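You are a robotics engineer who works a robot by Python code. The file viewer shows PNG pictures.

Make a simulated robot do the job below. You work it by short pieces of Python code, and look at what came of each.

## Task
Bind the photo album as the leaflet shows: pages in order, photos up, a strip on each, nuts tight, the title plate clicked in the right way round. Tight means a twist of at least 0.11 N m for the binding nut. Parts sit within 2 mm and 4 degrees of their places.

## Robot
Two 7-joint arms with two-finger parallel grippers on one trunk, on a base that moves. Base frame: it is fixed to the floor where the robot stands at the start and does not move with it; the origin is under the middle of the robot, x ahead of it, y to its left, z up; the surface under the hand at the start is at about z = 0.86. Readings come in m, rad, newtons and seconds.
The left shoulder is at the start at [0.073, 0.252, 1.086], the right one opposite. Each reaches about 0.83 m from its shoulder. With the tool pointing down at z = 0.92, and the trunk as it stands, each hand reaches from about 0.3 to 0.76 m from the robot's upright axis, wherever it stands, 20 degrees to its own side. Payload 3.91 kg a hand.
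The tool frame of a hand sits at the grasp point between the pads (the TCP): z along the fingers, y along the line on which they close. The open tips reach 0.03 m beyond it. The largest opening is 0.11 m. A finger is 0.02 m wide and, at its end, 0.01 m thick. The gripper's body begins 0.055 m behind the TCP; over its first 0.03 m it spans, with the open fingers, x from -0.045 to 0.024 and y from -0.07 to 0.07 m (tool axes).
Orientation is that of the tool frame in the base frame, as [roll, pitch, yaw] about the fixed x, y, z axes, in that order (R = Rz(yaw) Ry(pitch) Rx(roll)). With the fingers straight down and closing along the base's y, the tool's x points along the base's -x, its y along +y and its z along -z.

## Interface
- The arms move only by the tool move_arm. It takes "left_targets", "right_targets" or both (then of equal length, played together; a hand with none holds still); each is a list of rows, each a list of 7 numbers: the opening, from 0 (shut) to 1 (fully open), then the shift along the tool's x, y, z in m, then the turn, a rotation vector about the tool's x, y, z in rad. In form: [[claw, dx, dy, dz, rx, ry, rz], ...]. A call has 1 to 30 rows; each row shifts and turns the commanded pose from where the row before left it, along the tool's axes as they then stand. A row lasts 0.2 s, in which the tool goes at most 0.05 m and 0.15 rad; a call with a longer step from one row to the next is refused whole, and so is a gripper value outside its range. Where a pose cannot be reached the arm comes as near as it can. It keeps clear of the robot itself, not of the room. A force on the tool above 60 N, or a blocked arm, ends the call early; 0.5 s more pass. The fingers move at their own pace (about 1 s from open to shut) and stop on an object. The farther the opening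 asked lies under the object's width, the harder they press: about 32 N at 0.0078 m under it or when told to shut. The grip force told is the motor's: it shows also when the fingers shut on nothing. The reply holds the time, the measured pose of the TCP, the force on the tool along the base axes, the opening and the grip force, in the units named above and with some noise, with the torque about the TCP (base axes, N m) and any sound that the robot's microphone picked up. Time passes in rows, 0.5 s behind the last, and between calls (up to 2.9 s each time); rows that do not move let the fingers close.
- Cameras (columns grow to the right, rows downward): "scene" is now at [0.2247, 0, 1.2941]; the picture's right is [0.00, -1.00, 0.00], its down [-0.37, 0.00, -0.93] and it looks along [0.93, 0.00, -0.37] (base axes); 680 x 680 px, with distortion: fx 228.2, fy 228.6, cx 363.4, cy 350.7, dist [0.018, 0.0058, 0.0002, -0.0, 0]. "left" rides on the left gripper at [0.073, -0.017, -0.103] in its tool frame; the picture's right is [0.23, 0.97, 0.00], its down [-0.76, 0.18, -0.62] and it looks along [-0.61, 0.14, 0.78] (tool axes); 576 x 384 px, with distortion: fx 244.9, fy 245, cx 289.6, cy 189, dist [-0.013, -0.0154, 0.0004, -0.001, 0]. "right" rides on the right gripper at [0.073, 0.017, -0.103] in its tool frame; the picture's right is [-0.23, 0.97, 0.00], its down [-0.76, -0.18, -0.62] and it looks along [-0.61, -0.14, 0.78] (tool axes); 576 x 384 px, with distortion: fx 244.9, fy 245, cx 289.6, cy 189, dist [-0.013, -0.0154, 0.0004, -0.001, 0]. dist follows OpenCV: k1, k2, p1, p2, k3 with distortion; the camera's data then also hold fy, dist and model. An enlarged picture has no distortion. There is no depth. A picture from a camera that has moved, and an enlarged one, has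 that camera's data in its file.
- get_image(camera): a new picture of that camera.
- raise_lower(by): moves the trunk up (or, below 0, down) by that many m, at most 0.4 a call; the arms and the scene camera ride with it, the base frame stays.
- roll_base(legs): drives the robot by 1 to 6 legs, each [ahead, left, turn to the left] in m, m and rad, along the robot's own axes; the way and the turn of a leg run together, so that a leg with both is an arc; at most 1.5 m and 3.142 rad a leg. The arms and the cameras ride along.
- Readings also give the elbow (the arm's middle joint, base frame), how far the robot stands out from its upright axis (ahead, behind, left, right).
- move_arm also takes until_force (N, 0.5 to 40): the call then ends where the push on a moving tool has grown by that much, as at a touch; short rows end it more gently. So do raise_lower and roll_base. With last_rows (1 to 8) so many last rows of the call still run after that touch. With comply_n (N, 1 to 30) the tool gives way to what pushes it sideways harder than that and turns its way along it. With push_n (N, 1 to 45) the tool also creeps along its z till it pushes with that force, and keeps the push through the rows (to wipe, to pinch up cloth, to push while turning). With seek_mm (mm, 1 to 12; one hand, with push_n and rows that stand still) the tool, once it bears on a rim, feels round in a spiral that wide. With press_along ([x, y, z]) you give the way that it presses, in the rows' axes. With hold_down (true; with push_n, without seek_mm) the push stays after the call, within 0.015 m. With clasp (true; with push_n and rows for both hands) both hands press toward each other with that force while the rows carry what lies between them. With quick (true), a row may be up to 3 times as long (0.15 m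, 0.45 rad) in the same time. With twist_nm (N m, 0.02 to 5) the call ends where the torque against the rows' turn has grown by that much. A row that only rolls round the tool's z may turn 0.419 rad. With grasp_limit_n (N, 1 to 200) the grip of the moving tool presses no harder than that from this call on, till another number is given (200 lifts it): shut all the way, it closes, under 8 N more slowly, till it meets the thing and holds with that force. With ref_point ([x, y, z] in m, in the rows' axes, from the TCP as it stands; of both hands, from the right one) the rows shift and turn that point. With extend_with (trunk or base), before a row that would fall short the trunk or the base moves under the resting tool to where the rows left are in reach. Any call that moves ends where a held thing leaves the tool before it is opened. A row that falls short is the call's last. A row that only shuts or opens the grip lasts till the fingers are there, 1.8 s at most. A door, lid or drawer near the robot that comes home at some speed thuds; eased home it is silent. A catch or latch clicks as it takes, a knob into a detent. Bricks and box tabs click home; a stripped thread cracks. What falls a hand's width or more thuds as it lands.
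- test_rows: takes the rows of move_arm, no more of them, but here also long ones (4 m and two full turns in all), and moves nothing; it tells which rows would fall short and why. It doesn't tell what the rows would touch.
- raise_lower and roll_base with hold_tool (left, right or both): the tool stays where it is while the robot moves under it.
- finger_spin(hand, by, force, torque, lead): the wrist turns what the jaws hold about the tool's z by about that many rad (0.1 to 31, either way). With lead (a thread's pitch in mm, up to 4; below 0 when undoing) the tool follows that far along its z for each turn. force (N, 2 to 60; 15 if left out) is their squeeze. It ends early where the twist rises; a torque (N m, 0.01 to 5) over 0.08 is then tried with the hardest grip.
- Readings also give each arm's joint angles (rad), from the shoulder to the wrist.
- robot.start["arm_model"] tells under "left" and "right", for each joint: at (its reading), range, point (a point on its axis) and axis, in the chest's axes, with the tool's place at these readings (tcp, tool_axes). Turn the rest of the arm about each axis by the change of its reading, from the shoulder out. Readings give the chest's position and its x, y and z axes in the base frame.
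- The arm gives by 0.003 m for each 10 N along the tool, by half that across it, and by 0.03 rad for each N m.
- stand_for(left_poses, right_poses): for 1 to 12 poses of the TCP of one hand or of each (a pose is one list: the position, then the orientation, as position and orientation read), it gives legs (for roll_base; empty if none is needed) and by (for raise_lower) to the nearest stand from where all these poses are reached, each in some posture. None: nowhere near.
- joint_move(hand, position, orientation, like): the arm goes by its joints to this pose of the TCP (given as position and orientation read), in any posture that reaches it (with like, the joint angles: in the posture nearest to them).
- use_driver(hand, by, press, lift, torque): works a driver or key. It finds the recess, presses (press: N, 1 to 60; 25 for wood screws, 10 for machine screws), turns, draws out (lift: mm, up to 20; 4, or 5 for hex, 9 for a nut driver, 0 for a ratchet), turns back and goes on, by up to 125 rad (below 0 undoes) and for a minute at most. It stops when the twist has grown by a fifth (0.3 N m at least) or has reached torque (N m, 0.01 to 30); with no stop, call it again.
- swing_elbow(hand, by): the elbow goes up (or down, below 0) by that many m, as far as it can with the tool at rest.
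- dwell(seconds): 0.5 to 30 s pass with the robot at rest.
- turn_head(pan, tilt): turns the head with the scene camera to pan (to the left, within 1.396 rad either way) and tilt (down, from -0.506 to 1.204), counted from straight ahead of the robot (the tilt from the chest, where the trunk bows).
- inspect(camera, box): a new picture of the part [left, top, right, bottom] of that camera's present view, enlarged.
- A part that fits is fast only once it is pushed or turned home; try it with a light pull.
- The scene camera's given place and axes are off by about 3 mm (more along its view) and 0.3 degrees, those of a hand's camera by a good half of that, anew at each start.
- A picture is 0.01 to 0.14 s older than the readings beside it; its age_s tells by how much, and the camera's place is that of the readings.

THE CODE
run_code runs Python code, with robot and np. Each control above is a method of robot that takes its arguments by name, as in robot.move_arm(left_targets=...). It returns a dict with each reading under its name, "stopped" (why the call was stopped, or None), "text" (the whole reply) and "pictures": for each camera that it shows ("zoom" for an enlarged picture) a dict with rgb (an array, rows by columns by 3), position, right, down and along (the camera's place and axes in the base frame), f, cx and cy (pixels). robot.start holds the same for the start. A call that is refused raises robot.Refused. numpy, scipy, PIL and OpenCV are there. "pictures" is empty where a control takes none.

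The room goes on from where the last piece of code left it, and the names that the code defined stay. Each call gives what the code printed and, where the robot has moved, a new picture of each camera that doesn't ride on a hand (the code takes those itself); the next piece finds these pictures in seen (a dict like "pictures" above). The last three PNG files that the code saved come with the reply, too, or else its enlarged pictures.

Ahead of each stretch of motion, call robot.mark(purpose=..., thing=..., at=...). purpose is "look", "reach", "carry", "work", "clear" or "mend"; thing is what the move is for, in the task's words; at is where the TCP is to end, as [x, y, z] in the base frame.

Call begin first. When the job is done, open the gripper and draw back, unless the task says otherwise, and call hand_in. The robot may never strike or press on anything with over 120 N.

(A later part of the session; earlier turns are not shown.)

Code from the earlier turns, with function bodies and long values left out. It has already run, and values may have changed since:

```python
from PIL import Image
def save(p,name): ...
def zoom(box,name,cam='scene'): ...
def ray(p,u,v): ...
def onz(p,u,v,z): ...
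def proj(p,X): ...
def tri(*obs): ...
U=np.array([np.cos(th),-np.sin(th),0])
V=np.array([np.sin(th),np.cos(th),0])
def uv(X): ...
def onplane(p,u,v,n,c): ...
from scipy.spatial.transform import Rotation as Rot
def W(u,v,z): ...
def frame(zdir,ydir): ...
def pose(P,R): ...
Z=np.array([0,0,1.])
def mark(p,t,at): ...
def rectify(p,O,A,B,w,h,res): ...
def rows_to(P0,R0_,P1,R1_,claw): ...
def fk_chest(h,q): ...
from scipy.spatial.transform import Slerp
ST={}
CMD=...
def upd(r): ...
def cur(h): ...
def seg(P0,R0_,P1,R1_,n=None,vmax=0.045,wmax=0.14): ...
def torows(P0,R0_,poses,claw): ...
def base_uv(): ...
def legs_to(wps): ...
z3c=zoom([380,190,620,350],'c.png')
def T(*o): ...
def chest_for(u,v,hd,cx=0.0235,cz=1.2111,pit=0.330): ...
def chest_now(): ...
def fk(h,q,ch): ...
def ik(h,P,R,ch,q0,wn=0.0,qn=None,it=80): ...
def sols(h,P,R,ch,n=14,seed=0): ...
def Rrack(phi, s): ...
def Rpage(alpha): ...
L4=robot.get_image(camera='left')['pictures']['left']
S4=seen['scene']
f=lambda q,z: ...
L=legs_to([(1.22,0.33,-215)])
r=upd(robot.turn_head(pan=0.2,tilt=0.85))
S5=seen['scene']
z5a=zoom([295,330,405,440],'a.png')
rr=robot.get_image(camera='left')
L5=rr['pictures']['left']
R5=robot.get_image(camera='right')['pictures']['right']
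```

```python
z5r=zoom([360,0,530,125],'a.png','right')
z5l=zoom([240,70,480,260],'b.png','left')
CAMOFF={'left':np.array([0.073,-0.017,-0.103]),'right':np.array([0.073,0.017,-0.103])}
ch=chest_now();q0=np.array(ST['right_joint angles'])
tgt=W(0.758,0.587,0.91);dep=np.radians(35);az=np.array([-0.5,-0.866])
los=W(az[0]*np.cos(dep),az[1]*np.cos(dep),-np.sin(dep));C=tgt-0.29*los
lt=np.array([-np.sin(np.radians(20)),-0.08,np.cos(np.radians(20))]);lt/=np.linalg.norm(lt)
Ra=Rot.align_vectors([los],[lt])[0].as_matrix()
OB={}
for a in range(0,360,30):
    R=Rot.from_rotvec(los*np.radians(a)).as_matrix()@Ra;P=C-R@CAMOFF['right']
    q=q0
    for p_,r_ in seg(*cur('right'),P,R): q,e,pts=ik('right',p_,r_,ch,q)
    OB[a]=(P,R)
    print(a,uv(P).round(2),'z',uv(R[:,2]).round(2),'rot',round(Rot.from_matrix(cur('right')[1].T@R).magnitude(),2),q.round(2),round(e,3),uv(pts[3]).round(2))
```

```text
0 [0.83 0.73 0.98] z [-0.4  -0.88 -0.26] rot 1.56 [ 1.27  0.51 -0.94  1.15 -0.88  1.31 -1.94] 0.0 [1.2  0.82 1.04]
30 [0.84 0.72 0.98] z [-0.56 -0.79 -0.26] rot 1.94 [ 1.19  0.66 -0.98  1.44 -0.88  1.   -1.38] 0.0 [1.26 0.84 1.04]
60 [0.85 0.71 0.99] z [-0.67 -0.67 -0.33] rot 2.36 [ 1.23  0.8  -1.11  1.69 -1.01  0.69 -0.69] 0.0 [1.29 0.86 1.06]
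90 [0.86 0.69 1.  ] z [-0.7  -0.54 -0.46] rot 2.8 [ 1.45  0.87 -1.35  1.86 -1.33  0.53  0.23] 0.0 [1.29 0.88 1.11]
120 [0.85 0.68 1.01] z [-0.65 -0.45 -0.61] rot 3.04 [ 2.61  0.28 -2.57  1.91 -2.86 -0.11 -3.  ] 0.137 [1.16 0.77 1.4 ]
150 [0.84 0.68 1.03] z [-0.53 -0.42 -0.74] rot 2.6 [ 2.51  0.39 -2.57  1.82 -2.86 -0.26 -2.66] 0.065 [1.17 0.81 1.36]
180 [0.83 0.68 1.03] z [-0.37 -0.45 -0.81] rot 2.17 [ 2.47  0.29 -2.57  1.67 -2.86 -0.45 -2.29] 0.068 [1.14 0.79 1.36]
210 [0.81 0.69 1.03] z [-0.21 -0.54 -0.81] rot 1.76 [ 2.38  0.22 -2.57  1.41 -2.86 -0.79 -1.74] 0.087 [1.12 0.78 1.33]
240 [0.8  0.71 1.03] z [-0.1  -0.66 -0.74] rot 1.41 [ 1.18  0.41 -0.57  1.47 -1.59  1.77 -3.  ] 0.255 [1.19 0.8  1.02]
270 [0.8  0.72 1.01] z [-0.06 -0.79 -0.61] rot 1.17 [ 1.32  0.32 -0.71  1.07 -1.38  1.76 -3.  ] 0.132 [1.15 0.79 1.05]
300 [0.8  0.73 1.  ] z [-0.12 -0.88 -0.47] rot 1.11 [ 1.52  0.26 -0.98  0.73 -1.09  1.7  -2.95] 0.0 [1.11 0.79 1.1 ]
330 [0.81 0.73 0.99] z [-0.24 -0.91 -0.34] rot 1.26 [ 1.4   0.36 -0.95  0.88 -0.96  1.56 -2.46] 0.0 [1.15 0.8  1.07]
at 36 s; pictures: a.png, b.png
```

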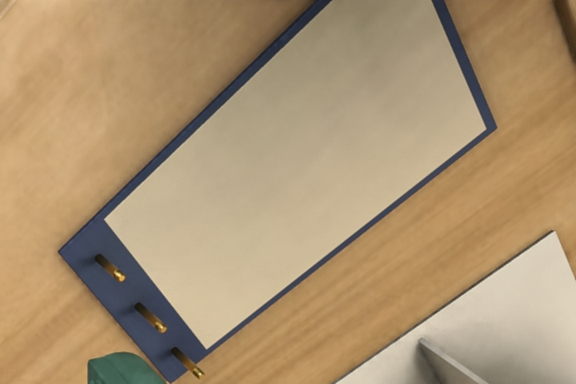

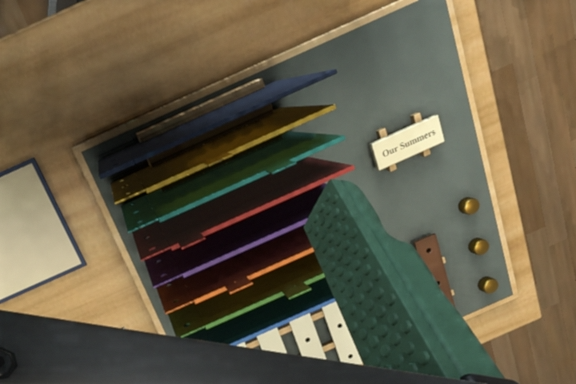

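```python
z5c=zoom([125,335,215,445],'a.png')
z5m=zoom([340,90,420,170],'b.png','left')
print('post tips',[T((z5a,*a),(z5r,*c)) for a,c in [((555,263),(122,278)),((505,182),(162,328)),((460,109),(200,374))]])
print('post base',[T((z5a,*a),(z5r,*c)) for a,c in [((548,325),(99,258)),((501,245),(139,307)),((457,172),(175,351))]])
print('cover',T((z5a,601,351),(z5r,59,252)),T((z5a,32,278),(z5r,496,127)),T((z5a,32,278),(z5l,87,267)),T((z5a,115,541),(z5l,35,159)))
print('paper',T((z5a,531,368),(z5r,105,218)),T((z5a,413,159),(z5r,207,348)),T((z5a,45,282),(z5r,485,127)))
```

```text
post tips [(array([0.8028, 0.5895, 0.9131]), 0.0023), (array([0.7572, 0.5895, 0.9124]), 0.0033), (array([0.7117, 0.5892, 0.9122]), 0.0036)]
post base [(array([0.8025, 0.5897, 0.8679]), 0.0019), (array([0.7558, 0.5896, 0.8676]), 0.0021), (array([0.709 , 0.5894, 0.8664]), 0.0027)]
cover (array([0.824 , 0.6044, 0.8682]), 0.0026) (array([0.6859, 0.3917, 0.8606]), 0.0036) (array([0.6871, 0.392 , 0.8684]), 0.0008) (array([0.8208, 0.3922, 0.866 ]), 0.0003)
paper (array([0.8192, 0.5735, 0.8678]), 0.0023) (array([0.6943, 0.5733, 0.867 ]), 0.003) (array([0.6915, 0.3966, 0.8619]), 0.0037)
at 36 s; pictures: a.png, b.png
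```

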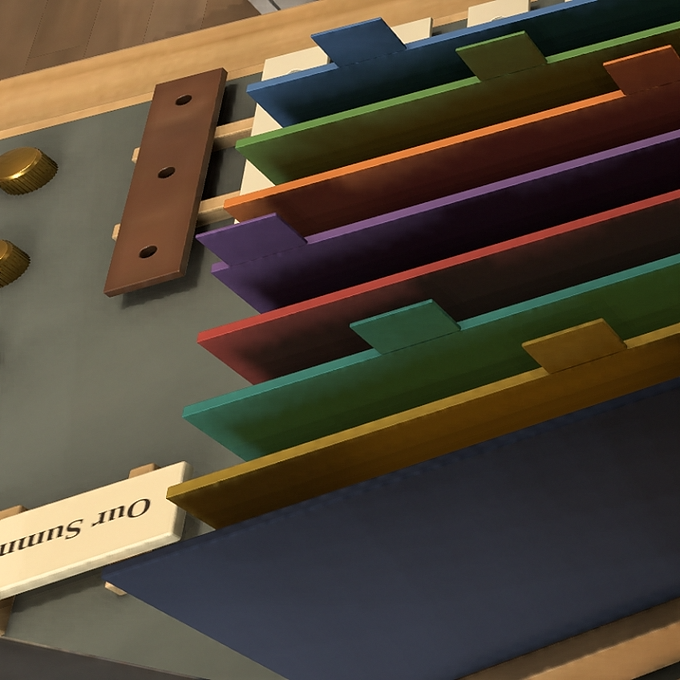

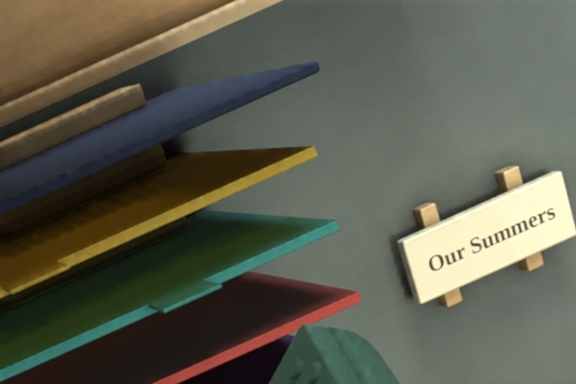

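```python
for n,a,c in [('cover',(105,576),(318,66)),('yellow',(168,493),(316,151)),('teal',(184,412),(339,225)),('red',(198,338),(360,297))]: print(n,T((z5c,*a),(z5m,*c)))
for n,a in [('purple',(212,268)),('orange',(225,204)),('green',(237,144)),('blue',(248,89)),('red',(198,338))]: print(n,uv(onz(z5c,*a,0.996)))
PHI=np.radians(50)
Rk=Rrack(PHI,-1);print(uv(Rk[:,0]),uv(Rk[:,1]),uv(Rk[:,2]))
def sim(h,q,poses,ch,show=True,qn=None,wn=0):
    out=[]
    for P,R in poses:
        q,e,pts=ik(h,P,R,ch,q,wn=wn,qn=qn,it=30);out.append((q,e,pts))
        if show:print(uv(P).round(3),q.round(2),round(e,4),'el',uv(pts[3]).round(2),'wr',uv(pts[5]).round(2))
    return out
Pg=W(0.680,0.126,0.990)
Ppre=Pg-Rk[:,2]*0.075
o=sim('left',np.array(ST['left_joint angles']),seg(*cur('left'),Ppre,Rk),chest_now())
```

```text
cover (array([0.7923, 0.1188, 1.0075]), 0.0018)
yellow (array([0.7646, 0.1243, 0.9999]), 0.0017)
teal (array([0.7369, 0.1244, 1.0005]), 0.0015)
red (array([0.7094, 0.1246, 1.0009]), 0.0018)
purple [0.6758 0.1189 0.996 ]
orange [0.6474 0.1188 0.996 ]
green [0.6188 0.1186 0.996 ]
blue [0.5907 0.1185 0.996 ]
red [0.7046 0.119  0.996 ]
[-0.     -0.766  -0.6428] [-1.  0.  0.] [-0.      0.6428 -0.766 ]
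[0.795 0.291 1.259] [ 2.69  0.96 -1.82  1.91  2.44 -1.96  0.97] 0.0 el [0.77 0.03 1.35] wr [0.74 0.32 1.44]
[0.784 0.269 1.237] [ 2.68  1.08 -1.81  2.    2.33 -1.93  0.85] 0.0 el [ 0.77 -0.    1.33] wr [0.74 0.29 1.42]
[0.772 0.248 1.216] [ 2.66  1.21 -1.79  2.08  2.23 -1.9   0.71] 0.0 el [ 0.78 -0.03  1.3 ] wr [0.74 0.25 1.4 ]
[0.761 0.227 1.195] [ 2.64  1.34 -1.78  2.15  2.14 -1.86  0.56] 0.0 el [ 0.79 -0.07  1.27] wr [0.74 0.22 1.38]
[0.749 0.206 1.174] [ 2.63  1.48 -1.78  2.19  2.05 -1.82  0.38] 0.0 el [ 0.81 -0.09  1.24] wr [0.73 0.18 1.36]
[0.738 0.184 1.153] [ 2.61  1.62 -1.79  2.22  1.97 -1.77  0.18] 0.0 el [ 0.84 -0.12  1.21] wr [0.73 0.14 1.34]
[0.726 0.163 1.132] [ 2.6   1.75 -1.81  2.22  1.91 -1.71 -0.03] 0.0 el [ 0.87 -0.14  1.18] wr [0.72 0.1  1.31]
[0.715 0.142 1.111] [ 2.59  1.87 -1.84  2.19  1.88 -1.65 -0.26] 0.0 el [ 0.89 -0.15  1.15] wr [0.71 0.07 1.28]
[0.703 0.12  1.09 ] [ 2.59  1.97 -1.88  2.14  1.87 -1.6  -0.5 ] 0.0 el [ 0.92 -0.15  1.13] wr [0.7  0.03 1.26]
[0.692 0.099 1.069] [ 2.6   2.05 -1.93  2.06  1.88 -1.56 -0.74] 0.0 el [ 0.94 -0.16  1.11] wr [ 0.69 -0.01  1.23]
[0.68  0.078 1.047] [ 2.63  2.11 -1.99  1.95  1.92 -1.54 -0.99] 0.0 el [ 0.95 -0.16  1.1 ] wr [ 0.68 -0.04  1.19]
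at 36 s; pictures: none, as the robot has not moved
```

```python
def go(h,poses,claw,test=True,**kw):
    P0,R0_=CMD[h];rows=torows(P0,R0_,poses,claw);arg={h+'_targets':rows}
    if test:
        tx=robot.test_rows(**arg)['text']
        if 'fall short' in tx and 'no row' not in tx and 'none' not in tx.lower()[:30]:
            print('NOT MOVED:',tx);return None
    r=upd(robot.move_arm(**arg,**kw));CMD[h]=poses[-1]
    if r['stopped']:print('STOPPED',r['stopped'])
    P,R=cur(h)
    print(h,'at',uv(P).round(4),'err mm',(uv(P-CMD[h][0])*1000).round(1),'rot',uv(Rot.from_matrix(R@CMD[h][1].T).as_rotvec()).round(4),'gap',r[h+'_finger_gap'],'grip',r[h+'_grasp_force'],'F',uv(np.array(r[h+'_wrist_force'])).round(1),'q',np.round(r[h+'_joint angles'],2),'el',uv(np.array(r[h+'_elbow'])).round(2))
    for l in r['text'].split('\n'):
        if any(w in l for w in('reach','sound','heard','short','stopp','touch','click','thud')):print('  >',l)
    return r
CMD['right']=cur('right');CMD['left']=cur('left')
ps=seg(*CMD['right'],*OB[0])
print(robot.test_rows(right_targets=torows(*CMD['right'],ps,1.0))['text'])
o=sim('right',np.array(ST['right_joint angles']),ps,chest_now(),show=False);print(o[-1][0],min(uv(x[2][3])[2] for x in o))
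```

```text
every row is in reach
[ 1.2702  0.5112 -0.9394  1.1506 -0.8824  1.3099 -1.9424] 1.0415362670629191
at 36 s; pictures: scene
```

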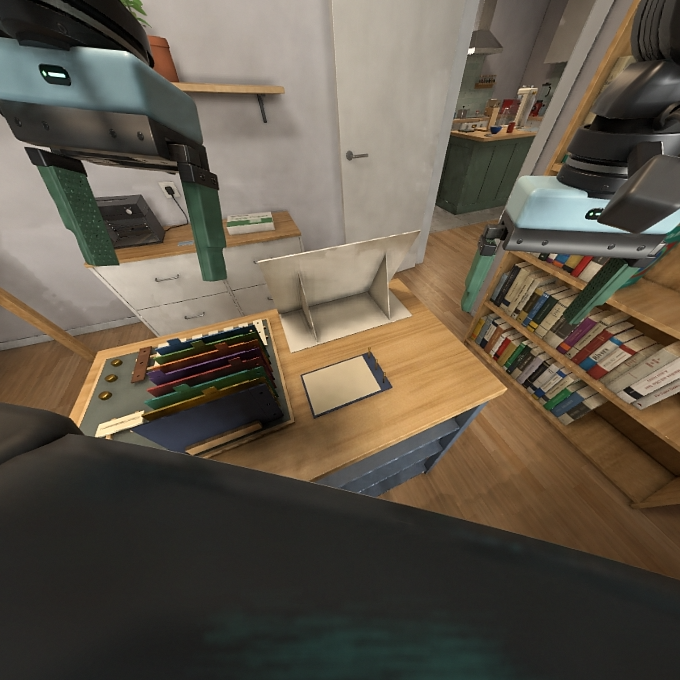

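```python
def go(h,poses,claw,test=True,**kw):
    P0,R0_=CMD[h];rows=torows(P0,R0_,poses,claw);arg={h+'_targets':rows}
    if test:
        tx=robot.test_rows(**arg)['text']
        if 'every row is in reach' not in tx:
            raise RuntimeError('NOT MOVED: '+tx)
    r=upd(robot.move_arm(**arg,**kw));CMD[h]=poses[-1]
    if r['stopped']:print('STOPPED',r['stopped'])
    P,R=cur(h)
    print(h,'at',uv(P).round(4),'err mm',(uv(P-CMD[h][0])*1000).round(1),'rot',uv(Rot.from_matrix(R@CMD[h][1].T).as_rotvec()).round(4),'gap',r[h+'_finger_gap'],'grip',r[h+'_grasp_force'],'F',uv(np.array(r[h+'_wrist_force'])).round(1),'q',np.round(r[h+'_joint angles'],2),'el',uv(np.array(r[h+'_elbow'])).round(2))
    for l in r['text'].split('\n'):
        if not any(l.startswith(w) for w in('t:','left_','right_','trunk','robot x','stands','chest','head','left joints','right joints')):print('  >',l)
    return r
mark('look','the posts, to guide the pages onto them',OB[0][0])
r=go('right',ps,1.0)
R6=robot.get_image(camera='right')['pictures']['right'];save(R6,'a.png')
q=proj(R6,W(0.758,0.589,0.895));print(q)
z6r=zoom([q[0]-66,q[1]-44,q[0]+66,q[1]+44],'b.png','right')
```

```text
right at [0.8281 0.7257 0.9784] err mm [ 0.1 -0.9 -0.6] rot [ 0.0022 -0.0032  0.0045] gap 0.1101 grip 0.1 F [0.8 0.3 0.1] q [ 1.33  0.54 -1.06  1.14 -0.78  1.27 -1.98] el [1.2  0.83 1.05]
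[288.2436 120.3345]
at 39 s; pictures: scene, a.png, b.png
```

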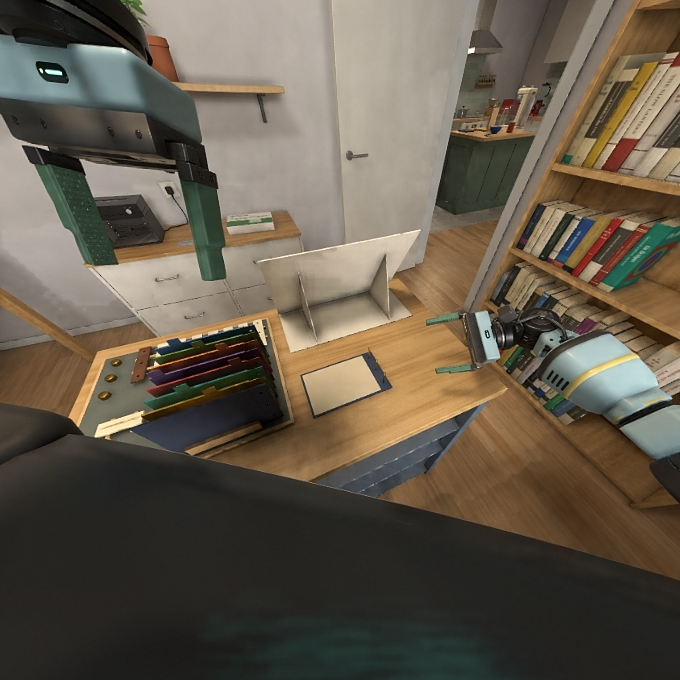

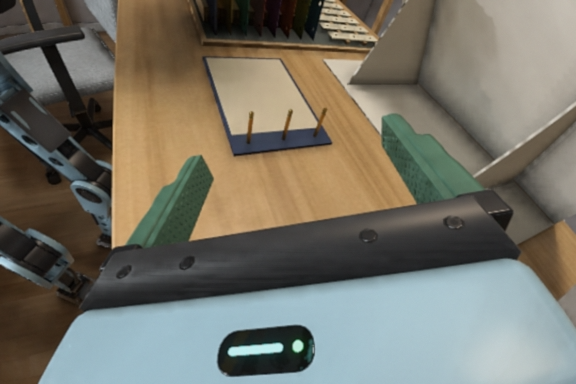

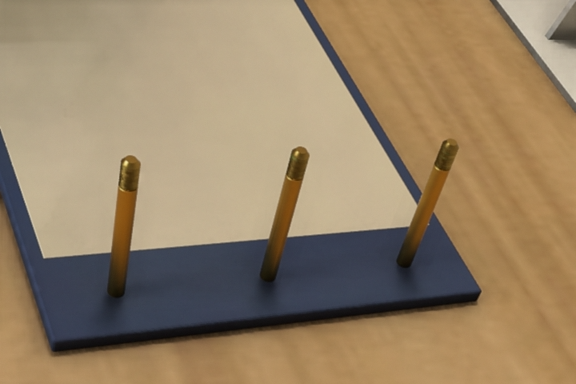

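```python
from scipy.interpolate import CubicSpline,PchipInterpolator
def path(keys,vmax=0.04,wmax=0.13,ease=True):
    """smooth path through key poses [(P,R),...]; returns poses without the first"""
    Ps=np.array([k[0] for k in keys]);Rs=[k[1] for k in keys]
    d=[max(np.linalg.norm(Ps[i+1]-Ps[i])/vmax,Rot.from_matrix(Rs[i].T@Rs[i+1]).magnitude()/wmax,1e-3) for i in range(len(keys)-1)]
    s=np.r_[0,np.cumsum(d)];ss=np.linspace(0,s[-1],600)
    Puv=np.array([uv(p) for p in Ps]);Pi=PchipInterpolator(s,Puv)
    sl=Slerp(s,Rot.from_matrix(np.array(Rs)))
    Pd=Pi(ss);Rd=sl(ss)
    st=np.maximum(np.linalg.norm(np.diff(Pd,axis=0),axis=1)/vmax,(Rd[:-1].inv()*Rd[1:]).magnitude()/wmax)
    c=np.r_[0,np.cumsum(st)];
    if ease and c[-1]>2.5:
        n=int(np.ceil(c[-1]+1.0));w=np.ones(n);w[0]=0.6;w[-1]=0.4
    else:
        n=max(1,int(np.ceil(c[-1])));w=np.ones(n)
    tt=np.cumsum(w)/w.sum()*c[-1];sq=np.clip(np.interp(tt,c,ss),0,s[-1])
    out=[(W(*Pi(x)),sl(x).as_matrix()) for x in sq];out[-1]=(Ps[-1].copy(),Rs[-1].copy())
    return out
def rot(ax,a): return Rot.from_rotvec(np.array(ax,float)*a).as_matrix()
Rs_=frame(-Z,V)   # strips: camera on the side away from the rack
print(uv(Rs_[:,0]))
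def cycle(q,up,vs,phi,ch,show=False):
    Rk=Rrack(phi,-1);Ra=Rpage(np.radians(10))@Rk;Pg=W(up,0.13,0.992);Pa=W(0.815,0.40,0.955)
    K=[('pre',[(W(0.758,0.589,0.99),Rs_),(W(0.73,0.4,1.08),Rs_@rot([0,0,1],0)),(W(up,0.11,1.08),Rk),(Pg,Rk)]),
       ('album',[(Pg,Rk),(Pg+Z*0.13,Rk),(W(0.80,0.2,1.12),rot(V,1.2)@Rk),(W(0.825,0.39,1.02),Ra),(Pa,Ra)]),
       ('strip',[(Pa,Ra),(Pa-Ra[:,2]*0.05,Ra),(W(0.8,0.36,1.08),Slerp([0,1],Rot.from_matrix([Ra,Rs_]))(0.4).as_matrix()),(W(0.52,vs,1.06),Rs_),(W(0.505,vs,0.915),Rs_)]),
       ('posts',[(W(0.505,vs,0.915),Rs_),(W(0.51,vs,1.05),Rs_),(W(0.68,0.33,1.06),Rs_),(W(0.758,0.589,1.0),Rs_),(W(0.758,0.589,0.91),Rs_),(W(0.758,0.589,0.99),Rs_)])]
    for n,k in K:
        o=sim('left',q,path(k),ch,show=False);q=o[-1][0];Q=np.array([x[0] for x in o]);E=np.array([uv(x[2][3]) for x in o])
        print(n,len(o),'q',q.round(2),'maxerr',round(max(x[1] for x in o),3),'el',E[-1].round(2),'minz',E[:,2].min().round(2),'minv',E[:,1].min().round(2),'dqmax',np.abs(np.diff(Q,axis=0)).max().round(2),'min|j6|',np.abs(Q[:,5]).min().round(2))
    return q
ch=chest_now()
q,e,pts=ik('left',W(0.758,0.589,0.99),Rs_,ch,[1.72,0.37,-1.66,1.47,1.42,-1.41,-1.4]);print(q,e,uv(pts[3]))
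for up,vs in [(0.681,0.3),(0.597,0.26),(0.737,0.22)]: q=cycle(q,up,vs,np.radians(50),ch)
```

```text
[-1.  0.  0.]
[ 1.8555  0.2904 -1.5775  1.4201  1.53   -1.5445 -1.3996] 1.0623763049119881e-08 [0.7353 0.2813 1.1894]
pre 22 q [ 1.84  1.92 -1.74  2.02  2.13 -0.96 -1.12] maxerr 0.0 el [ 0.93 -0.17  1.21] minz 1.2 minv -0.17 dqmax 0.12 min|j6| 0.96
album 21 q [ 1.51  0.76 -2.25  2.45  2.39  1.82 -2.94] maxerr 0.304 el [0.73 0.11 1.09] minz 1.09 minv -0.19 dqmax 1.22 min|j6| 0.01
strip 20 q [ 2.17  0.74 -2.46  1.17  2.09 -1.03 -2.33] maxerr 0.338 el [0.71 0.12 1.25] minz 1.07 minv -0.02 dqmax 1.89 min|j6| 0.93
posts 21 q [ 2.31  0.12 -2.28  1.42  2.14 -1.05 -1.54] maxerr 0.0 el [0.77 0.31 1.32] minz 1.26 minv 0.05 dqmax 0.19 min|j6| 0.95
pre 22 q [ 2.94  1.88 -2.54  1.69  1.92 -1.29 -1.08] maxerr 0.0 el [ 0.87 -0.13  1.12] minz 1.12 minv -0.13 dqmax 0.15 min|j6| 1.05
album 21 q [ 2.62  2.57 -2.57  2.51  1.31 -0.43 -2.16] maxerr 0.275 el [ 1.08 -0.12  1.01] minz 0.98 minv -0.14 dqmax 0.53 min|j6| 0.35
strip 20 q [ 2.01  0.94 -2.09  1.23  1.79 -1.19 -2.3 ] maxerr 0.27 el [0.72 0.06 1.21] minz 0.96 minv -0.14 dqmax 1.67 min|j6| 0.32
posts 21 q [ 2.11  0.24 -1.96  1.42  1.84 -1.27 -1.43] maxerr 0.0 el [0.75 0.29 1.26] minz 1.22 minv 0.01 dqmax 0.18 min|j6| 1.18
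pre 22 q [ 2.54  2.22 -2.12  2.21  1.8  -1.33 -0.9 ] maxerr 0.0 el [ 0.99 -0.16  1.09] minz 1.09 minv -0.16 dqmax 0.13 min|j6| 1.28
album 21 q [ 1.51  0.76 -2.25  2.45  2.39  1.82 -2.94] maxerr 0.183 el [0.73 0.11 1.09] minz 1.06 minv -0.18 dqmax 1.15 min|j6| 0.01
strip 20 q [ 2.24  0.92 -2.52  1.28  2.02 -1.02 -2.41] maxerr 0.408 el [0.72 0.06 1.25] minz 1.07 minv -0.05 dqmax 2.11 min|j6| 0.93
posts 21 q [ 2.3   0.13 -2.26  1.42  2.12 -1.06 -1.53] maxerr 0.0 el [0.77 0.31 1.32] minz 1.27 minv 0.02 dqmax 0.17 min|j6| 0.97
at 39 s; pictures: none, as the robot has not moved
```

```python
zh=zoom([0,0,260,290],'a.png')
def Ralb(Rk,al,ta): return rot(-U,al)@rot(-V,ta)@rot(V,np.pi/2)@Rk
print(uv(rot(-V,0.1)@U))
phi=np.radians(60)
def sweep(h,P,R,ch,q,n=12,step=0.25):
    out=[]
    for sg in (1,-1):
        qq=q.copy()
        for i in range(n):
            p,Rc,pts,ax=fk(h,qq,ch);J=np.vstack([np.cross(ax,p-pts).T,ax.T]);nv=np.linalg.svd(J)[2][-1]
            if i==0: nv0=nv*sg*np.sign(nv[np.argmax(np.abs(nv))])
            nv0=nv*np.sign(nv@nv0)
            qq,e,pts=ik(h,P,R,ch,qq+nv0*step)
            if e>1e-3:break
            out.append((sg*(i+1),qq,pts))
    return sorted(out,key=lambda x:x[0])
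for s in (1,-1):
    Rk=Rrack(phi,s);Ra=Ralb(Rk,np.radians(8),np.radians(4))
    q,e,pts=ik('left',W(0.816,0.482,0.93),Ra,ch,[0.6,0.5,-1.0,2.2,2.1,1.0,-0.2] if s>0 else [0.6,0.5,-1.0,2.2,-1.0,-1.0,-0.2]);print('s',s,q.round(2),e)
    for k,qq,pts in sweep('left',W(0.816,0.482,0.93),Ra,ch,q,n=5,step=0.4):print('  ',k,qq.round(2),uv(pts[3]).round(2),uv(pts[5]).round(2))
```

```text
[0.995  0.     0.0998]
s 1 [ 0.47  0.41 -1.04  2.17  2.13  1.31 -0.42] 3.257624075437302e-09
   -5 [ 1.49  0.41 -2.11  2.17  2.7   2.01  0.31] [0.75 0.22 1.06] [0.98 0.39 0.95]
   -4 [ 1.33  0.48 -1.94  2.17  2.56  1.92  0.15] [0.76 0.19 1.03] [0.98 0.39 0.95]
   -3 [ 1.12  0.53 -1.72  2.17  2.42  1.8  -0.02] [0.79 0.15 0.99] [0.98 0.39 0.95]
   -2 [ 0.9   0.54 -1.49  2.17  2.3   1.66 -0.16] [0.82 0.12 0.95] [0.98 0.39 0.95]
   -1 [ 0.68  0.5  -1.26  2.17  2.21  1.49 -0.3 ] [0.87 0.1  0.92] [0.98 0.39 0.95]
   1 [ 0.28  0.28 -0.83  2.17  2.07  1.1  -0.55] [1.   0.09 0.88] [0.98 0.39 0.95]
   2 [ 0.11  0.11 -0.66  2.17  2.03  0.88 -0.69] [1.07 0.11 0.87] [0.98 0.39 0.95]
   3 [-0.02 -0.09 -0.51  2.17  2.04  0.65 -0.85] [1.14 0.13 0.89] [0.98 0.39 0.95]
   4 [-0.11 -0.28 -0.4   2.17  2.11  0.45 -1.06] [1.19 0.17 0.91] [0.98 0.39 0.95]
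   5 [-0.16 -0.4  -0.33  2.17  2.24  0.34 -1.27] [1.22 0.19 0.92] [0.98 0.39 0.95]
s -1 [ 0.47  0.42 -1.04  2.17 -1.01 -1.31 -0.42] 2.352943766066654e-09
   -5 [ 1.49  0.41 -2.11  2.17 -0.44 -2.01  0.31] [0.75 0.22 1.06] [0.98 0.39 0.95]
   -4 [ 1.34  0.48 -1.95  2.17 -0.58 -1.93  0.16] [0.76 0.19 1.03] [0.98 0.39 0.95]
   -3 [ 1.13  0.53 -1.73  2.17 -0.72 -1.8  -0.01] [0.79 0.15 0.99] [0.98 0.39 0.95]
   -2 [ 0.91  0.54 -1.5   2.17 -0.83 -1.66 -0.16] [0.82 0.12 0.95] [0.98 0.39 0.95]
   -1 [ 0.68  0.5  -1.26  2.17 -0.93 -1.5  -0.29] [0.87 0.1  0.92] [0.98 0.39 0.95]
   1 [ 0.28  0.29 -0.84  2.17 -1.07 -1.11 -0.55] [1.   0.09 0.88] [0.98 0.39 0.95]
   2 [ 0.12  0.12 -0.66  2.17 -1.11 -0.89 -0.69] [1.07 0.1  0.87] [0.98 0.39 0.95]
   3 [-0.01 -0.08 -0.51  2.17 -1.11 -0.66 -0.85] [1.14 0.13 0.88] [0.98 0.39 0.95]
   4 [-0.11 -0.27 -0.4   2.17 -1.03 -0.46 -1.06] [1.19 0.17 0.91] [0.98 0.39 0.95]
   5 [-0.16 -0.4  -0.33  2.17 -0.9  -0.34 -1.27] [1.22 0.19 0.92] [0.98 0.39 0.95]
at 39 s; pictures: a.png
```

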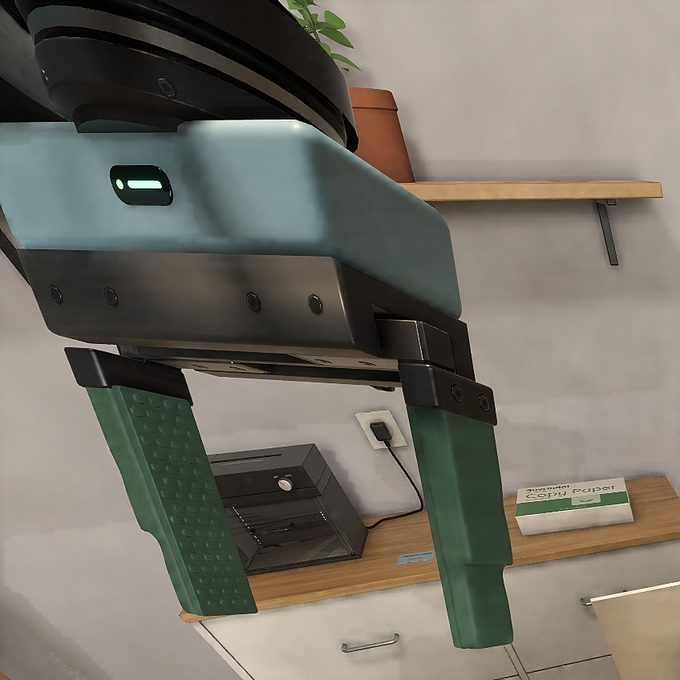

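```python
ZT=0.862
def boxd(X,lo,hi):
    d=np.maximum(np.maximum(np.array(lo)-X,X-np.array(hi)),0);return np.linalg.norm(d,axis=-1)
def leafd(X):
    a=np.array([0.41,0.862]);b_=np.array([0.555,1.135]);p=X[:,[0,2]];t_=np.clip((p-a)@(b_-a)/((b_-a)@(b_-a)),0,1)
    return np.hypot(np.linalg.norm(p-a-t_[:,None]*(b_-a),axis=1),np.maximum(np.maximum(0.38-X[:,1],X[:,1]-0.81),0))
OBS={'table':lambda X:boxd(X,[0.365,-0.125,0.0],[0.955,0.89,ZT]),'rack':lambda X:boxd(X,[0.585,0.117,0.86],[0.797,0.332,1.012]),
     'leaf':leafd,'chair':lambda X:boxd(X,[0.94,-0.65,0.4],[1.15,-0.19,1.03]),'rhand':lambda X:boxd(X,[0.75,0.67,0.92],[0.98,0.9,1.09])}
def UVm(X): return np.c_[X@U,X@V,X[:,2]]
def grid(a,b_,c): return np.array([[x,y,z] for x in a for y in b_ for z in c])
HAND=np.vstack([grid([-0.03,0,0.024],[-0.053,0,0.053],[-0.055,-0.08,-0.105]),grid([-0.045],[-0.02,0.02],[-0.06,-0.1]),grid([0.055,0.095],[-0.038,0.004],[-0.085,-0.125])])
def clear(h,q,ch,extra=None,skip=()):
    P,R,pts,ax=fk(h,q,ch);l=np.linspace(0,1,8)[:,None]
    parts={'upper':(pts[1]+(pts[3]-pts[1])*l,0.06),'fore':(pts[3]+(pts[5]-pts[3])*l,0.055),'fore2':(pts[4]+(pts[5]-pts[4])*l,0.052),'wrist':(pts[5]+(P-R[:,2]*0.125-pts[5])*l,0.045),'hand':(P+HAND@R.T,0)}
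    if extra is not None: parts['held']=(P+extra@R.T,0)
    res={}
    for pn,(X,r_) in parts.items():
        Xu=UVm(X)
        for on,fn in OBS.items():
            if (pn,on) in skip: continue
            res[(pn,on)]=float(fn(Xu).min()-r_)
    return res
def report(n,Q,ch,extra=None,skip=(),h='left',lim=0.04):
    m={}
    for q in Q:
        for k,v_ in clear(h,q,ch,extra,skip).items(): m[k]=min(m.get(k,9),v_)
    Q=np.array(Q);print(n,len(Q),'q',Q[-1].round(2),'el',uv(fk(h,Q[-1],ch)[2][3]).round(2),'dq',np.abs(np.diff(Q,axis=0)).max().round(2),'min|j6|',np.abs(Q[:,5]).min().round(2),{k[0]+'-'+k[1]:round(v_,3) for k,v_ in m.items() if v_<lim})
bu=base_uv();chH=chest_for(bu[0],bu[1],np.degrees(bu[2])+0.2,0.009,1.262,0.235)
phi=np.radians(60);Rk=Rrack(phi,-1);Ra=Ralb(Rk,np.radians(8),np.radians(4))
for chx,nm in ((chest_now(),'now'),(chH,'high')):
  for up in (0.597,0.765):
    Pg=W(up,0.19,0.997);Pa=W(0.817,0.466,0.915)
    q,e,pts=ik('left',Pg,Rk,chx,[0.5,1.0,0.0,1.8,0.9,-1.6,-0.6]);print(nm,up,q.round(2),e)
    for k,qq,pts in sweep('left',Pg,Rk,chx,q,n=4,step=0.45)[::1]:
        o=sim('left',qq,path([(Pg,Rk),(Pg+Z*0.13,Rk),(W(0.79,0.24,1.12),rot(V,1.1)@Rk),(W(0.82,0.455,1.04),Ra),(Pa+Z*0.05,Ra),(Pa,Ra)]),chx,show=False)
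        print('  ',qq.round(2),uv(pts[3]).round(2),'err',round(max(x[1] for x in o),3),end=' ');report('->',[x[0] for x in o],chx,lim=0.03)
```

```text
': 0.012, 'fore2-table': -0.026, 'fore2-rack': -0.001, 'wrist-table': 0.024, 'hand-table': 0.005, 'hand-rack': 0.011}
   [ 0.15  0.62  0.67  2.42  1.4  -1.99 -0.56] [ 0.94 -0.04  0.95] err 0.197 -> 22 q [ 0.36  0.42 -0.96  2.17 -1.07 -1.22 -0.41] el [0.96 0.07 0.89] dq 1.22 min|j6| 1.22 {'upper-table': -0.039, 'fore-table': -0.034, 'fore-rack': 0.012, 'fore2-table': -0.026, 'fore2-rack': -0.001, 'wrist-table': 0.024, 'hand-table': 0.005, 'hand-rack': 0.011}
   [ 0.15  0.62  0.67  2.42  1.4  -1.99 -0.56] [ 0.94 -0.04  0.95] err 0.197 -> 22 q [ 0.36  0.42 -0.96  2.17 -1.07 -1.22 -0.41] el [0.96 0.07 0.89] dq 1.22 min|j6| 1.22 {'upper-table': -0.039, 'fore-table': -0.034, 'fore-rack': 0.012, 'fore2-table': -0.026, 'fore2-rack': -0.001, 'wrist-table': 0.024, 'hand-table': 0.005, 'hand-rack': 0.011}
   [ 0.16  0.61  0.67  2.42  1.39 -2.01 -0.57] [ 0.94 -0.03  0.94] err 0.197 -> 22 q [ 0.36  0.42 -0.96  2.17 -1.07 -1.22 -0.41] el [0.96 0.07 0.89] dq 1.22 min|j6| 1.22 {'upper-table': -0.039, 'fore-table': -0.034, 'fore-rack': 0.012, 'fore2-table': -0.026, 'fore2-rack': -0.001, 'wrist-table': 0.024, 'hand-table': 0.005, 'hand-rack': 0.011}
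   [-0.33  1.    0.79  2.42  1.56 -1.47 -0.52] [ 0.94 -0.14  1.06] err 0.197 -> 22 q [ 0.42  0.46 -1.03  2.17 -1.05 -1.28 -0.37] el [0.94 0.07 0.9 ] dq 1.24 min|j6| 1.28 {'upper-table': -0.031, 'upper-chair': 0.006, 'fore-table': -0.026, 'fore-rack': 0.022, 'fore-chair': 0.011, 'fore2-table': -0.022, 'fore2-rack': 0.013, 'wrist-table': 0.024, 'hand-table': 0.005, 'hand-rack': 0.011}
   [-0.64  1.12  0.96  2.42  1.62 -1.26 -0.52] [ 0.94 -0.16  1.12] err 0.197 -> 22 q [ 0.47  0.48 -1.09  2.17 -1.03 -1.33 -0.34] el [0.92 0.07 0.9 ] dq 1.25 min|j6| 1.3 {'upper-table': -0.019, 'fore-table': -0.014, 'fore2-table': -0.018, 'wrist-table': 0.024, 'hand-table': 0.005, 'hand-rack': 0.011}
   [-0.97  1.2   1.2   2.42  1.67 -1.1  -0.53] [ 0.93 -0.17  1.17] err 0.197 -> 22 q [ 0.59  0.53 -1.22  2.17 -0.99 -1.43 -0.27] el [0.89 0.08 0.92] dq 1.19 min|j6| 1.07 {'upper-table': -0.006, 'upper-rack': -0.001, 'upper-chair': 0.007, 'fore-table': -0.001, 'fore-rack': 0.004, 'fore-chair': 0.012, 'fore2-table': -0.009, 'fore2-rack': -0.0, 'wrist-table': 0.024, 'hand-table': 0.005, 'hand-rack': 0.011}
   [-1.15  1.22  1.33  2.42  1.7  -1.03 -0.54] [ 0.93 -0.17  1.19] err 0.197 -> 22 q [ 0.69  0.56 -1.32  2.17 -0.95 -1.51 -0.22] el [0.86 0.09 0.93] dq 1.53 min|j6| 0.84 {'upper-table': 0.006, 'upper-rack': -0.031, 'fore-table': 0.011, 'fore-rack': -0.026, 'fore2-table': -0.0, 'fore2-rack': -0.03, 'wrist-table': 0.024, 'hand-table': 0.005, 'hand-rack': 0.01}
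high 0.597 [ 0.38  0.95  0.18  1.67  1.38 -1.61 -0.9 ] 6.616442338195038e-09
   [ 0.54  0.58  0.45  1.67  0.99 -1.99 -1.06] [0.86 0.05 1.01] err 0.149 -> 22 q [-0.02  0.14 -0.58  1.99 -1.26 -0.73 -0.43] el [1.09 0.09 0.93] dq 0.71 min|j6| 0.73 {'fore-table': 0.027, 'fore-rack': 0.024, 'fore2-table': 0.03, 'fore2-rack': 0.029, 'wrist-table': 0.024, 'wrist-rack': 0.021, 'hand-table': 0.005, 'hand-rack': 0.0}
   [ 0.53  0.59  0.44  1.67  1.01 -1.98 -1.05] [0.86 0.04 1.01] err 0.149 -> 22 q [-0.02  0.14 -0.58  1.99 -1.26 -0.73 -0.43] el [1.09 0.09 0.93] dq 0.71 min|j6| 0.73 {'fore-table': 0.027, 'fore-rack': 0.024, 'fore2-table': 0.03, 'fore2-rack': 0.029, 'wrist-table': 0.024, 'wrist-rack': 0.021, 'hand-table': 0.005, 'hand-rack': 0.0}
   [ 0.55  0.56  0.46  1.67  0.97 -2.01 -1.07] [0.86 0.05 1.01] err 0.149 -> 22 q [-0.02  0.14 -0.58  1.99 -1.26 -0.73 -0.43] el [1.09 0.09 0.93] dq 0.71 min|j6| 0.73 {'fore-table': 0.027, 'fore-rack': 0.024, 'fore2-table': 0.03, 'fore2-rack': 0.029, 'wrist-table': 0.024, 'wrist-rack': 0.021, 'hand-table': 0.005, 'hand-rack': 0.0}
   [ 0.47  0.72  0.34  1.67  1.16 -1.85 -0.97] [0.86 0.01 1.03] err 0.149 -> 22 q [-0.02  0.14 -0.58  1.99 -1.26 -0.73 -0.43] el [1.09 0.09 0.93] dq 0.71 min|j6| 0.73 {'fore-table': 0.027, 'fore2-table': 0.03, 'wrist-table': 0.024, 'wrist-rack': 0.021, 'hand-table': 0.005, 'hand-rack': 0.0}
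   [ 0.33  1.18 -0.01  1.67  1.59 -1.36 -0.88] [ 0.85 -0.08  1.13] err 0.149 -> 22 q [ 0.12  0.31 -0.78  1.99 -1.19 -0.96 -0.32] el [1.02 0.07 0.93] dq 0.72 min|j6| 0.76 {'upper-table': 0.026, 'fore-table': 0.027, 'fore2-table': 0.023, 'wrist-table': 0.024, 'wrist-rack': 0.021, 'hand-table': 0.005, 'hand-rack': 0.0}
   [ 0.41  1.35 -0.25  1.67  1.75 -1.17 -0.9 ] [ 0.84 -0.1   1.18] err 0.149 -> 22 q [ 0.78  0.57 -1.57  1.99 -0.89 -1.57  0.04] el [0.84 0.1  1.  ] dq 0.72 min|j6| 0.35 {'upper-rack': -0.031, 'fore-table': 0.027, 'fore-rack': -0.026, 'fore2-table': 0.03, 'fore2-rack': 0.012, 'wrist-table': 0.024, 'wrist-rack': 0.021, 'hand-table': 0.005, 'hand-rack': 0.0}
   [ 0.63  1.44 -0.56  1.67  1.85 -1.07 -0.92] [ 0.83 -0.1   1.21] err 0.149 -> 22 q [ 0.79  0.57 -1.57  1.99 -0.88 -1.57  0.05] el [0.84 0.11 1.01] dq 0.73 min|j6| 0.43 {'upper-rack': -0.031, 'fore-table': 0.027, 'fore-rack': -0.026, 'fore2-table': 0.03, 'fore2-rack': 0.012, 'wrist-table': 0.024, 'wrist-rack': 0.021, 'hand-table': 0.005, 'hand-rack': 0.0}
   [ 0.91  1.48 -0.89  1.67  1.9  -1.02 -0.94] [ 0.83 -0.1   1.23] err 0.149 -> 22 q [ 0.81  0.57 -1.6   1.99 -0.87 -1.59  0.06] el [0.84 0.11 1.01] dq 0.78 min|j6| 0.48 {'upper-rack': -0.033, 'fore-table': 0.027, 'fore-rack': -0.028, 'fore2-table': 0.03, 'fore2-rack': 0.01, 'wrist-table': 0.024, 'wrist-rack': 0.021, 'hand-table': 0.005, 'hand-rack': 0.0}
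high 0.765 [-0.19  0.78  0.57  2.32  1.35 -1.62 -0.65] 1.7490858630511719e-09
   [ 0.06  0.48  0.61  2.32  1.19 -1.99 -0.77] [ 0.98 -0.01  0.97] err 0.146 -> 22 q [-0.03  0.12 -0.57  1.99 -1.26 -0.72 -0.44] el [1.1  0.09 0.93] dq 0.68 min|j6| 0.72 {'fore-table': 0.027, 'fore2-table': 0.03, 'wrist-table': 0.024, 'wrist-rack': 0.024, 'hand-table': 0.005, 'hand-rack': 0.0}
   [ 0.06  0.48  0.61  2.32  1.19 -1.99 -0.77] [ 0.98 -0.01  0.97] err 0.146 -> 22 q [-0.03  0.12 -0.57  1.99 -1.26 -0.72 -0.44] el [1.1  0.09 0.93] dq 0.68 min|j6| 0.72 {'fore-table': 0.027, 'fore2-table': 0.03, 'wrist-table': 0.024, 'wrist-rack': 0.024, 'hand-table': 0.005, 'hand-rack': 0.0}
   [ 0.07  0.47  0.62  2.32  1.18 -2.   -0.77] [ 0.98 -0.01  0.97] err 0.146 -> 22 q [-0.03  0.12 -0.57  1.99 -1.26 -0.72 -0.44] el [1.1  0.09 0.93] dq 0.68 min|j6| 0.72 {'fore-table': 0.027, 'fore2-table': 0.03, 'wrist-table': 0.024, 'wrist-rack': 0.024, 'hand-table': 0.005, 'hand-rack': 0.0}
   [ 0.    0.55  0.59  2.32  1.23 -1.9  -0.73] [ 0.98 -0.03  0.98] err 0.146 -> 22 q [-0.03  0.12 -0.57  1.99 -1.26 -0.72 -0.44] el [1.1  0.09 0.93] dq 0.68 min|j6| 0.72 {'fore-table': 0.027, 'fore2-table': 0.03, 'wrist-table': 0.024, 'wrist-rack': 0.024, 'hand-table': 0.005, 'hand-rack': 0.0}
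   [-0.42  1.    0.61  2.32  1.45 -1.34 -0.6 ] [ 0.96 -0.14  1.11] err 0.146 -> 22 q [ 0.09  0.28 -0.74  1.99 -1.2  -0.92 -0.34] el [1.04 0.07 0.93] dq 0.7 min|j6| 0.8 {'fore-table': 0.027, 'fore2-table': 0.026, 'wrist-table': 0.024, 'wrist-rack': 0.024, 'hand-table': 0.005, 'hand-rack': 0.0}
   [-0.7   1.17  0.75  2.32  1.52 -1.11 -0.58] [ 0.94 -0.16  1.17] err 0.146 -> 22 q [ 0.16  0.35 -0.83  1.99 -1.17 -1.02 -0.29] el [1.01 0.07 0.94] dq 0.68 min|j6| 0.77 {'upper-table': 0.021, 'upper-chair': 0.025, 'fore-table': 0.026, 'fore-chair': 0.03, 'fore2-table': 0.016, 'wrist-table': 0.024, 'wrist-rack': 0.024, 'hand-table': 0.005, 'hand-rack': 0.0}
   [-1.03  1.26  0.97  2.32  1.57 -0.96 -0.58] [ 0.93 -0.16  1.22] err 0.146 -> 22 q [ 0.26  0.42 -0.96  1.99 -1.13 -1.13 -0.24] el [0.97 0.07 0.94] dq 0.65 min|j6| 0.73 {'upper-table': 0.024, 'upper-chair': 0.018, 'fore-table': 0.027, 'fore-chair': 0.023, 'fore2-table': 0.011, 'wrist-table': 0.024, 'wrist-rack': 0.024, 'hand-table': 0.005, 'hand-rack': 0.0}
   [-1.15  1.29  1.07  2.32  1.59 -0.91 -0.58] [ 0.92 -0.16  1.23] err 0.146 -> 22 q [ 0.32  0.46 -1.02  1.99 -1.1  -1.19 -0.2 ] el [0.95 0.07 0.95] dq 0.7 min|j6| 0.72 {'upper-table': 0.028, 'upper-chair': 0.017, 'fore-table': 0.027, 'fore-chair': 0.022, 'fore2-table': 0.013, 'wrist-table': 0.024, 'wrist-rack': 0.024, 'hand-table': 0.005, 'hand-rack': 0.0}
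at 39 s; pictures: none, as the robot has not moved
```

```python
def page_pts(Rk,dv=0.14,top=0.003,w=0.205,hh=0.125):
    X=np.array([V*a+Z*b_ for a in np.linspace(dv-w,dv,5) for b_ in np.linspace(top-hh,top,4)]);return X@Rk
def carry_keys(Pg,Rk,Ph,Ra):
    up=uv(Pg)[0]
    return [(Pg,Rk),(Pg+Z*0.135+V*0.01,Rk),(W(0.70+0.35*(up-0.68),0.35,1.14),rot(V,0.3)@Rk),(W(0.76,0.465,1.085),rot(V,1.05)@Rk),(Ph+Z*0.04-U*0.005,Ra),(Ph,Ra)]
def jl(q0,q1,n=25): return [np.array(q0)+(np.array(q1)-q0)*t_ for t_ in np.linspace(0,1,n)]
chx=chH;Pa=W(0.817,0.45,0.915)
for up,seed in ((0.597,[0.47,0.72,0.34,1.67,1.16,-1.85,-0.97]),(0.681,[0.25,0.75,0.4,2.0,1.25,-1.8,-0.8]),(0.79,[-0.05,0.65,0.55,2.4,1.3,-1.8,-0.7])):
    Pg=W(up,0.19,0.997)
    qp,e,pts=ik('left',Pg-Rk[:,2]*0.06,Rk,chx,seed)
    if up==0.681: report('first jm',jl(ST['left_joint angles'],qp),chx)
    o=sim('left',qp,path([(Pg-Rk[:,2]*0.06,Rk),(Pg,Rk)]),chx,show=False);report('in',[x[0] for x in o],chx)
    o=sim('left',o[-1][0],path(carry_keys(Pg,Rk,Pa+Z*0.03,Ra)+[(Pa,Ra)]),chx,show=False);print(round(max(x[1] for x in o),3),end=' ');report('carry',[x[0] for x in o],chx,page_pts(Rk),skip=[('held','rack')],lim=0.035)
    qa=o[-1][0]
    for vs in (0.305,0.055):
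        Rm=Slerp([0,1],Rot.from_matrix([Ra,Rs_]))
        Pb=Pa-Ra[:,2]*0.045
        k=[(Pa,Ra),(Pb,Ra),(W(0.80,0.45,1.02),Rm(0.15).as_matrix()),(W(0.66,0.36,1.08),Rm(0.7).as_matrix()),(W(0.52,min(vs,0.29),1.06),Rs_),(W(0.505,vs,0.915),Rs_)]
        o=sim('left',qa,path(k),chx,show=False);print(round(max(x[1] for x in o),3),end=' ');report('  strip',[x[0] for x in o],chx,lim=0.025)
        k=[(W(0.505,vs,0.915),Rs_),(W(0.51,min(vs,0.30),1.055),Rs_),(W(0.68,0.33,1.065),Rs_),(W(0.758,0.589,1.0),Rs_),(W(0.758,0.589,0.91),Rs_),(W(0.758,0.589,0.97),Rs_)]
        o=sim('left',o[-1][0],path(k),chx,show=False);print(round(max(x[1] for x in o),3),end=' ');report('  posts',[x[0] for x in o],chx,lim=0.025)
    k=[(W(0.758,0.589,0.97),Rs_),(W(0.73,0.45,1.06),Rs_),(Pg-Rk[:,2]*0.08,Rk),(Pg-Rk[:,2]*0.06,Rk)]
    o=sim('left',o[-1][0],path(k),chx,show=False);print(round(max(x[1] for x in o),3),end=' ');report('  back',[x[0] for x in o],chx,lim=0.025)
```

```text
in 2 q [ 0.47  0.72  0.34  1.67  1.16 -1.85 -0.97] el [0.86 0.01 1.03] dq 0.05 min|j6| 1.85 {'hand-rack': 0.021}
0.0 carry 20 q [ 0.53  0.59 -1.3   2.02 -1.01 -1.4  -0.07] el [0.89 0.07 0.98] dq 0.22 min|j6| 1.4 {'upper-rack': -0.033, 'fore-table': 0.027, 'fore-rack': -0.028, 'fore2-table': 0.028, 'fore2-rack': 0.008, 'wrist-table': 0.024, 'hand-table': 0.005, 'hand-rack': 0.031, 'held-table': 0.025}
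0.0   strip 21 q [ 1.3   0.73 -1.04  0.95  1.17 -1.49 -2.39] el [0.75 0.12 1.14] dq 0.26 min|j6| 1.41 {'upper-rack': 0.006, 'fore-rack': 0.003, 'fore2-rack': 0.006, 'hand-table': 0.006, 'hand-leaf': 0.022}
0.0   posts 20 q [ 1.38  0.22 -1.19  1.3   1.09 -1.71 -1.56] el [0.78 0.28 1.13] dq 0.22 min|j6| 1.54 {'hand-leaf': 0.022}
0.0   strip 25 q [ 1.02  1.2  -0.9   1.07  1.38 -1.38 -2.73] el [ 0.79 -0.04  1.17] dq 0.27 min|j6| 1.38 {'upper-rack': 0.006, 'fore-rack': 0.002, 'fore2-rack': 0.007, 'hand-table': 0.006}
0.0   posts 24 q [ 1.36  0.21 -1.16  1.3   1.07 -1.73 -1.57] el [0.78 0.28 1.13] dq 0.16 min|j6| 1.42 {}
0.0   back 19 q [ 0.71  1.59 -0.62  1.69  2.   -1.1  -0.98] el [ 0.85 -0.11  1.26] dq 0.13 min|j6| 1.1 {}
first jm 25 q [ 0.19  0.79  0.58  2.03  1.38 -1.91 -0.76] el [ 0.9  -0.05  1.03] dq 0.1 min|j6| 1.91 {}
in 2 q [ 0.17  0.72  0.46  2.02  1.26 -1.8  -0.8 ] el [ 0.92 -0.04  1.01] dq 0.06 min|j6| 1.8 {'hand-rack': 0.021}
0.0 carry 20 q [ 0.61  0.6  -1.39  2.02 -0.98 -1.46 -0.03] el [0.87 0.07 0.99] dq 0.22 min|j6| 1.46 {'upper-rack': -0.031, 'fore-table': 0.027, 'fore-rack': -0.026, 'fore2-table': 0.029, 'fore2-rack': 0.007, 'wrist-table': 0.024, 'hand-table': 0.005, 'hand-rack': 0.03, 'held-table': 0.025}
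0.0   strip 21 q [ 1.33  0.74 -1.13  0.95  1.23 -1.46 -2.38] el [0.74 0.11 1.15] dq 0.26 min|j6| 1.37 {'upper-rack': 0.001, 'fore-rack': -0.003, 'fore2-rack': 0.005, 'hand-table': 0.006, 'hand-leaf': 0.022}
0.0   posts 20 q [ 1.42  0.23 -1.26  1.3   1.15 -1.67 -1.54] el [0.78 0.28 1.14] dq 0.22 min|j6| 1.51 {'hand-leaf': 0.022}
0.0   strip 25 q [ 1.1   1.22 -1.03  1.07  1.44 -1.34 -2.72] el [ 0.79 -0.04  1.18] dq 0.26 min|j6| 1.34 {'upper-rack': 0.001, 'fore-rack': -0.003, 'fore2-rack': 0.004, 'hand-table': 0.006}
0.0   posts 24 q [ 1.41  0.23 -1.24  1.3   1.13 -1.68 -1.55] el [0.78 0.28 1.14] dq 0.16 min|j6| 1.39 {}
0.0   back 19 q [ 0.9   1.83 -0.96  2.03  2.06 -0.86 -0.92] el [ 0.89 -0.14  1.32] dq 0.12 min|j6| 0.86 {}
in 2 q [-0.13  0.6   0.61  2.4   1.28 -1.8  -0.68] el [ 1.   -0.06  1.  ] dq 0.1 min|j6| 1.8 {'hand-rack': 0.021}
0.0 carry 20 q [ 0.73  0.61 -1.53  2.02 -0.92 -1.55  0.04] el [0.85 0.09 1.  ] dq 0.29 min|j6| 1.55 {'upper-rack': -0.02, 'fore-table': 0.027, 'fore-rack': -0.015, 'fore2-table': 0.03, 'fore2-rack': 0.003, 'wrist-table': 0.024, 'hand-table': 0.005, 'hand-rack': 0.028, 'held-table': 0.025}
0.0   strip 21 q [ 1.4   0.76 -1.28  0.95  1.33 -1.41 -2.36] el [0.74 0.11 1.16] dq 0.25 min|j6| 1.3 {'upper-rack': -0.009, 'fore-rack': -0.006, 'fore2-rack': 0.005, 'hand-table': 0.006, 'hand-leaf': 0.022}
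0.0   posts 20 q [ 1.49  0.25 -1.37  1.3   1.25 -1.6  -1.51] el [0.77 0.28 1.16] dq 0.22 min|j6| 1.45 {'hand-leaf': 0.022}
0.0   strip 25 q [ 1.22  1.24 -1.24  1.07  1.51 -1.29 -2.72] el [ 0.79 -0.04  1.19] dq 0.26 min|j6| 1.29 {'upper-rack': -0.009, 'fore-rack': -0.006, 'fore2-rack': 0.006, 'hand-table': 0.006}
0.0   posts 24 q [ 1.48  0.25 -1.35  1.3   1.23 -1.61 -1.52] el [0.77 0.28 1.16] dq 0.16 min|j6| 1.34 {}
0.0   back 19 q [ 1.16  2.03 -1.29  2.42  1.9  -0.73 -0.75] el [ 0.96 -0.16  1.34] dq 0.14 min|j6| 0.73 {}
at 39 s; pictures: none, as the robot has not moved
```

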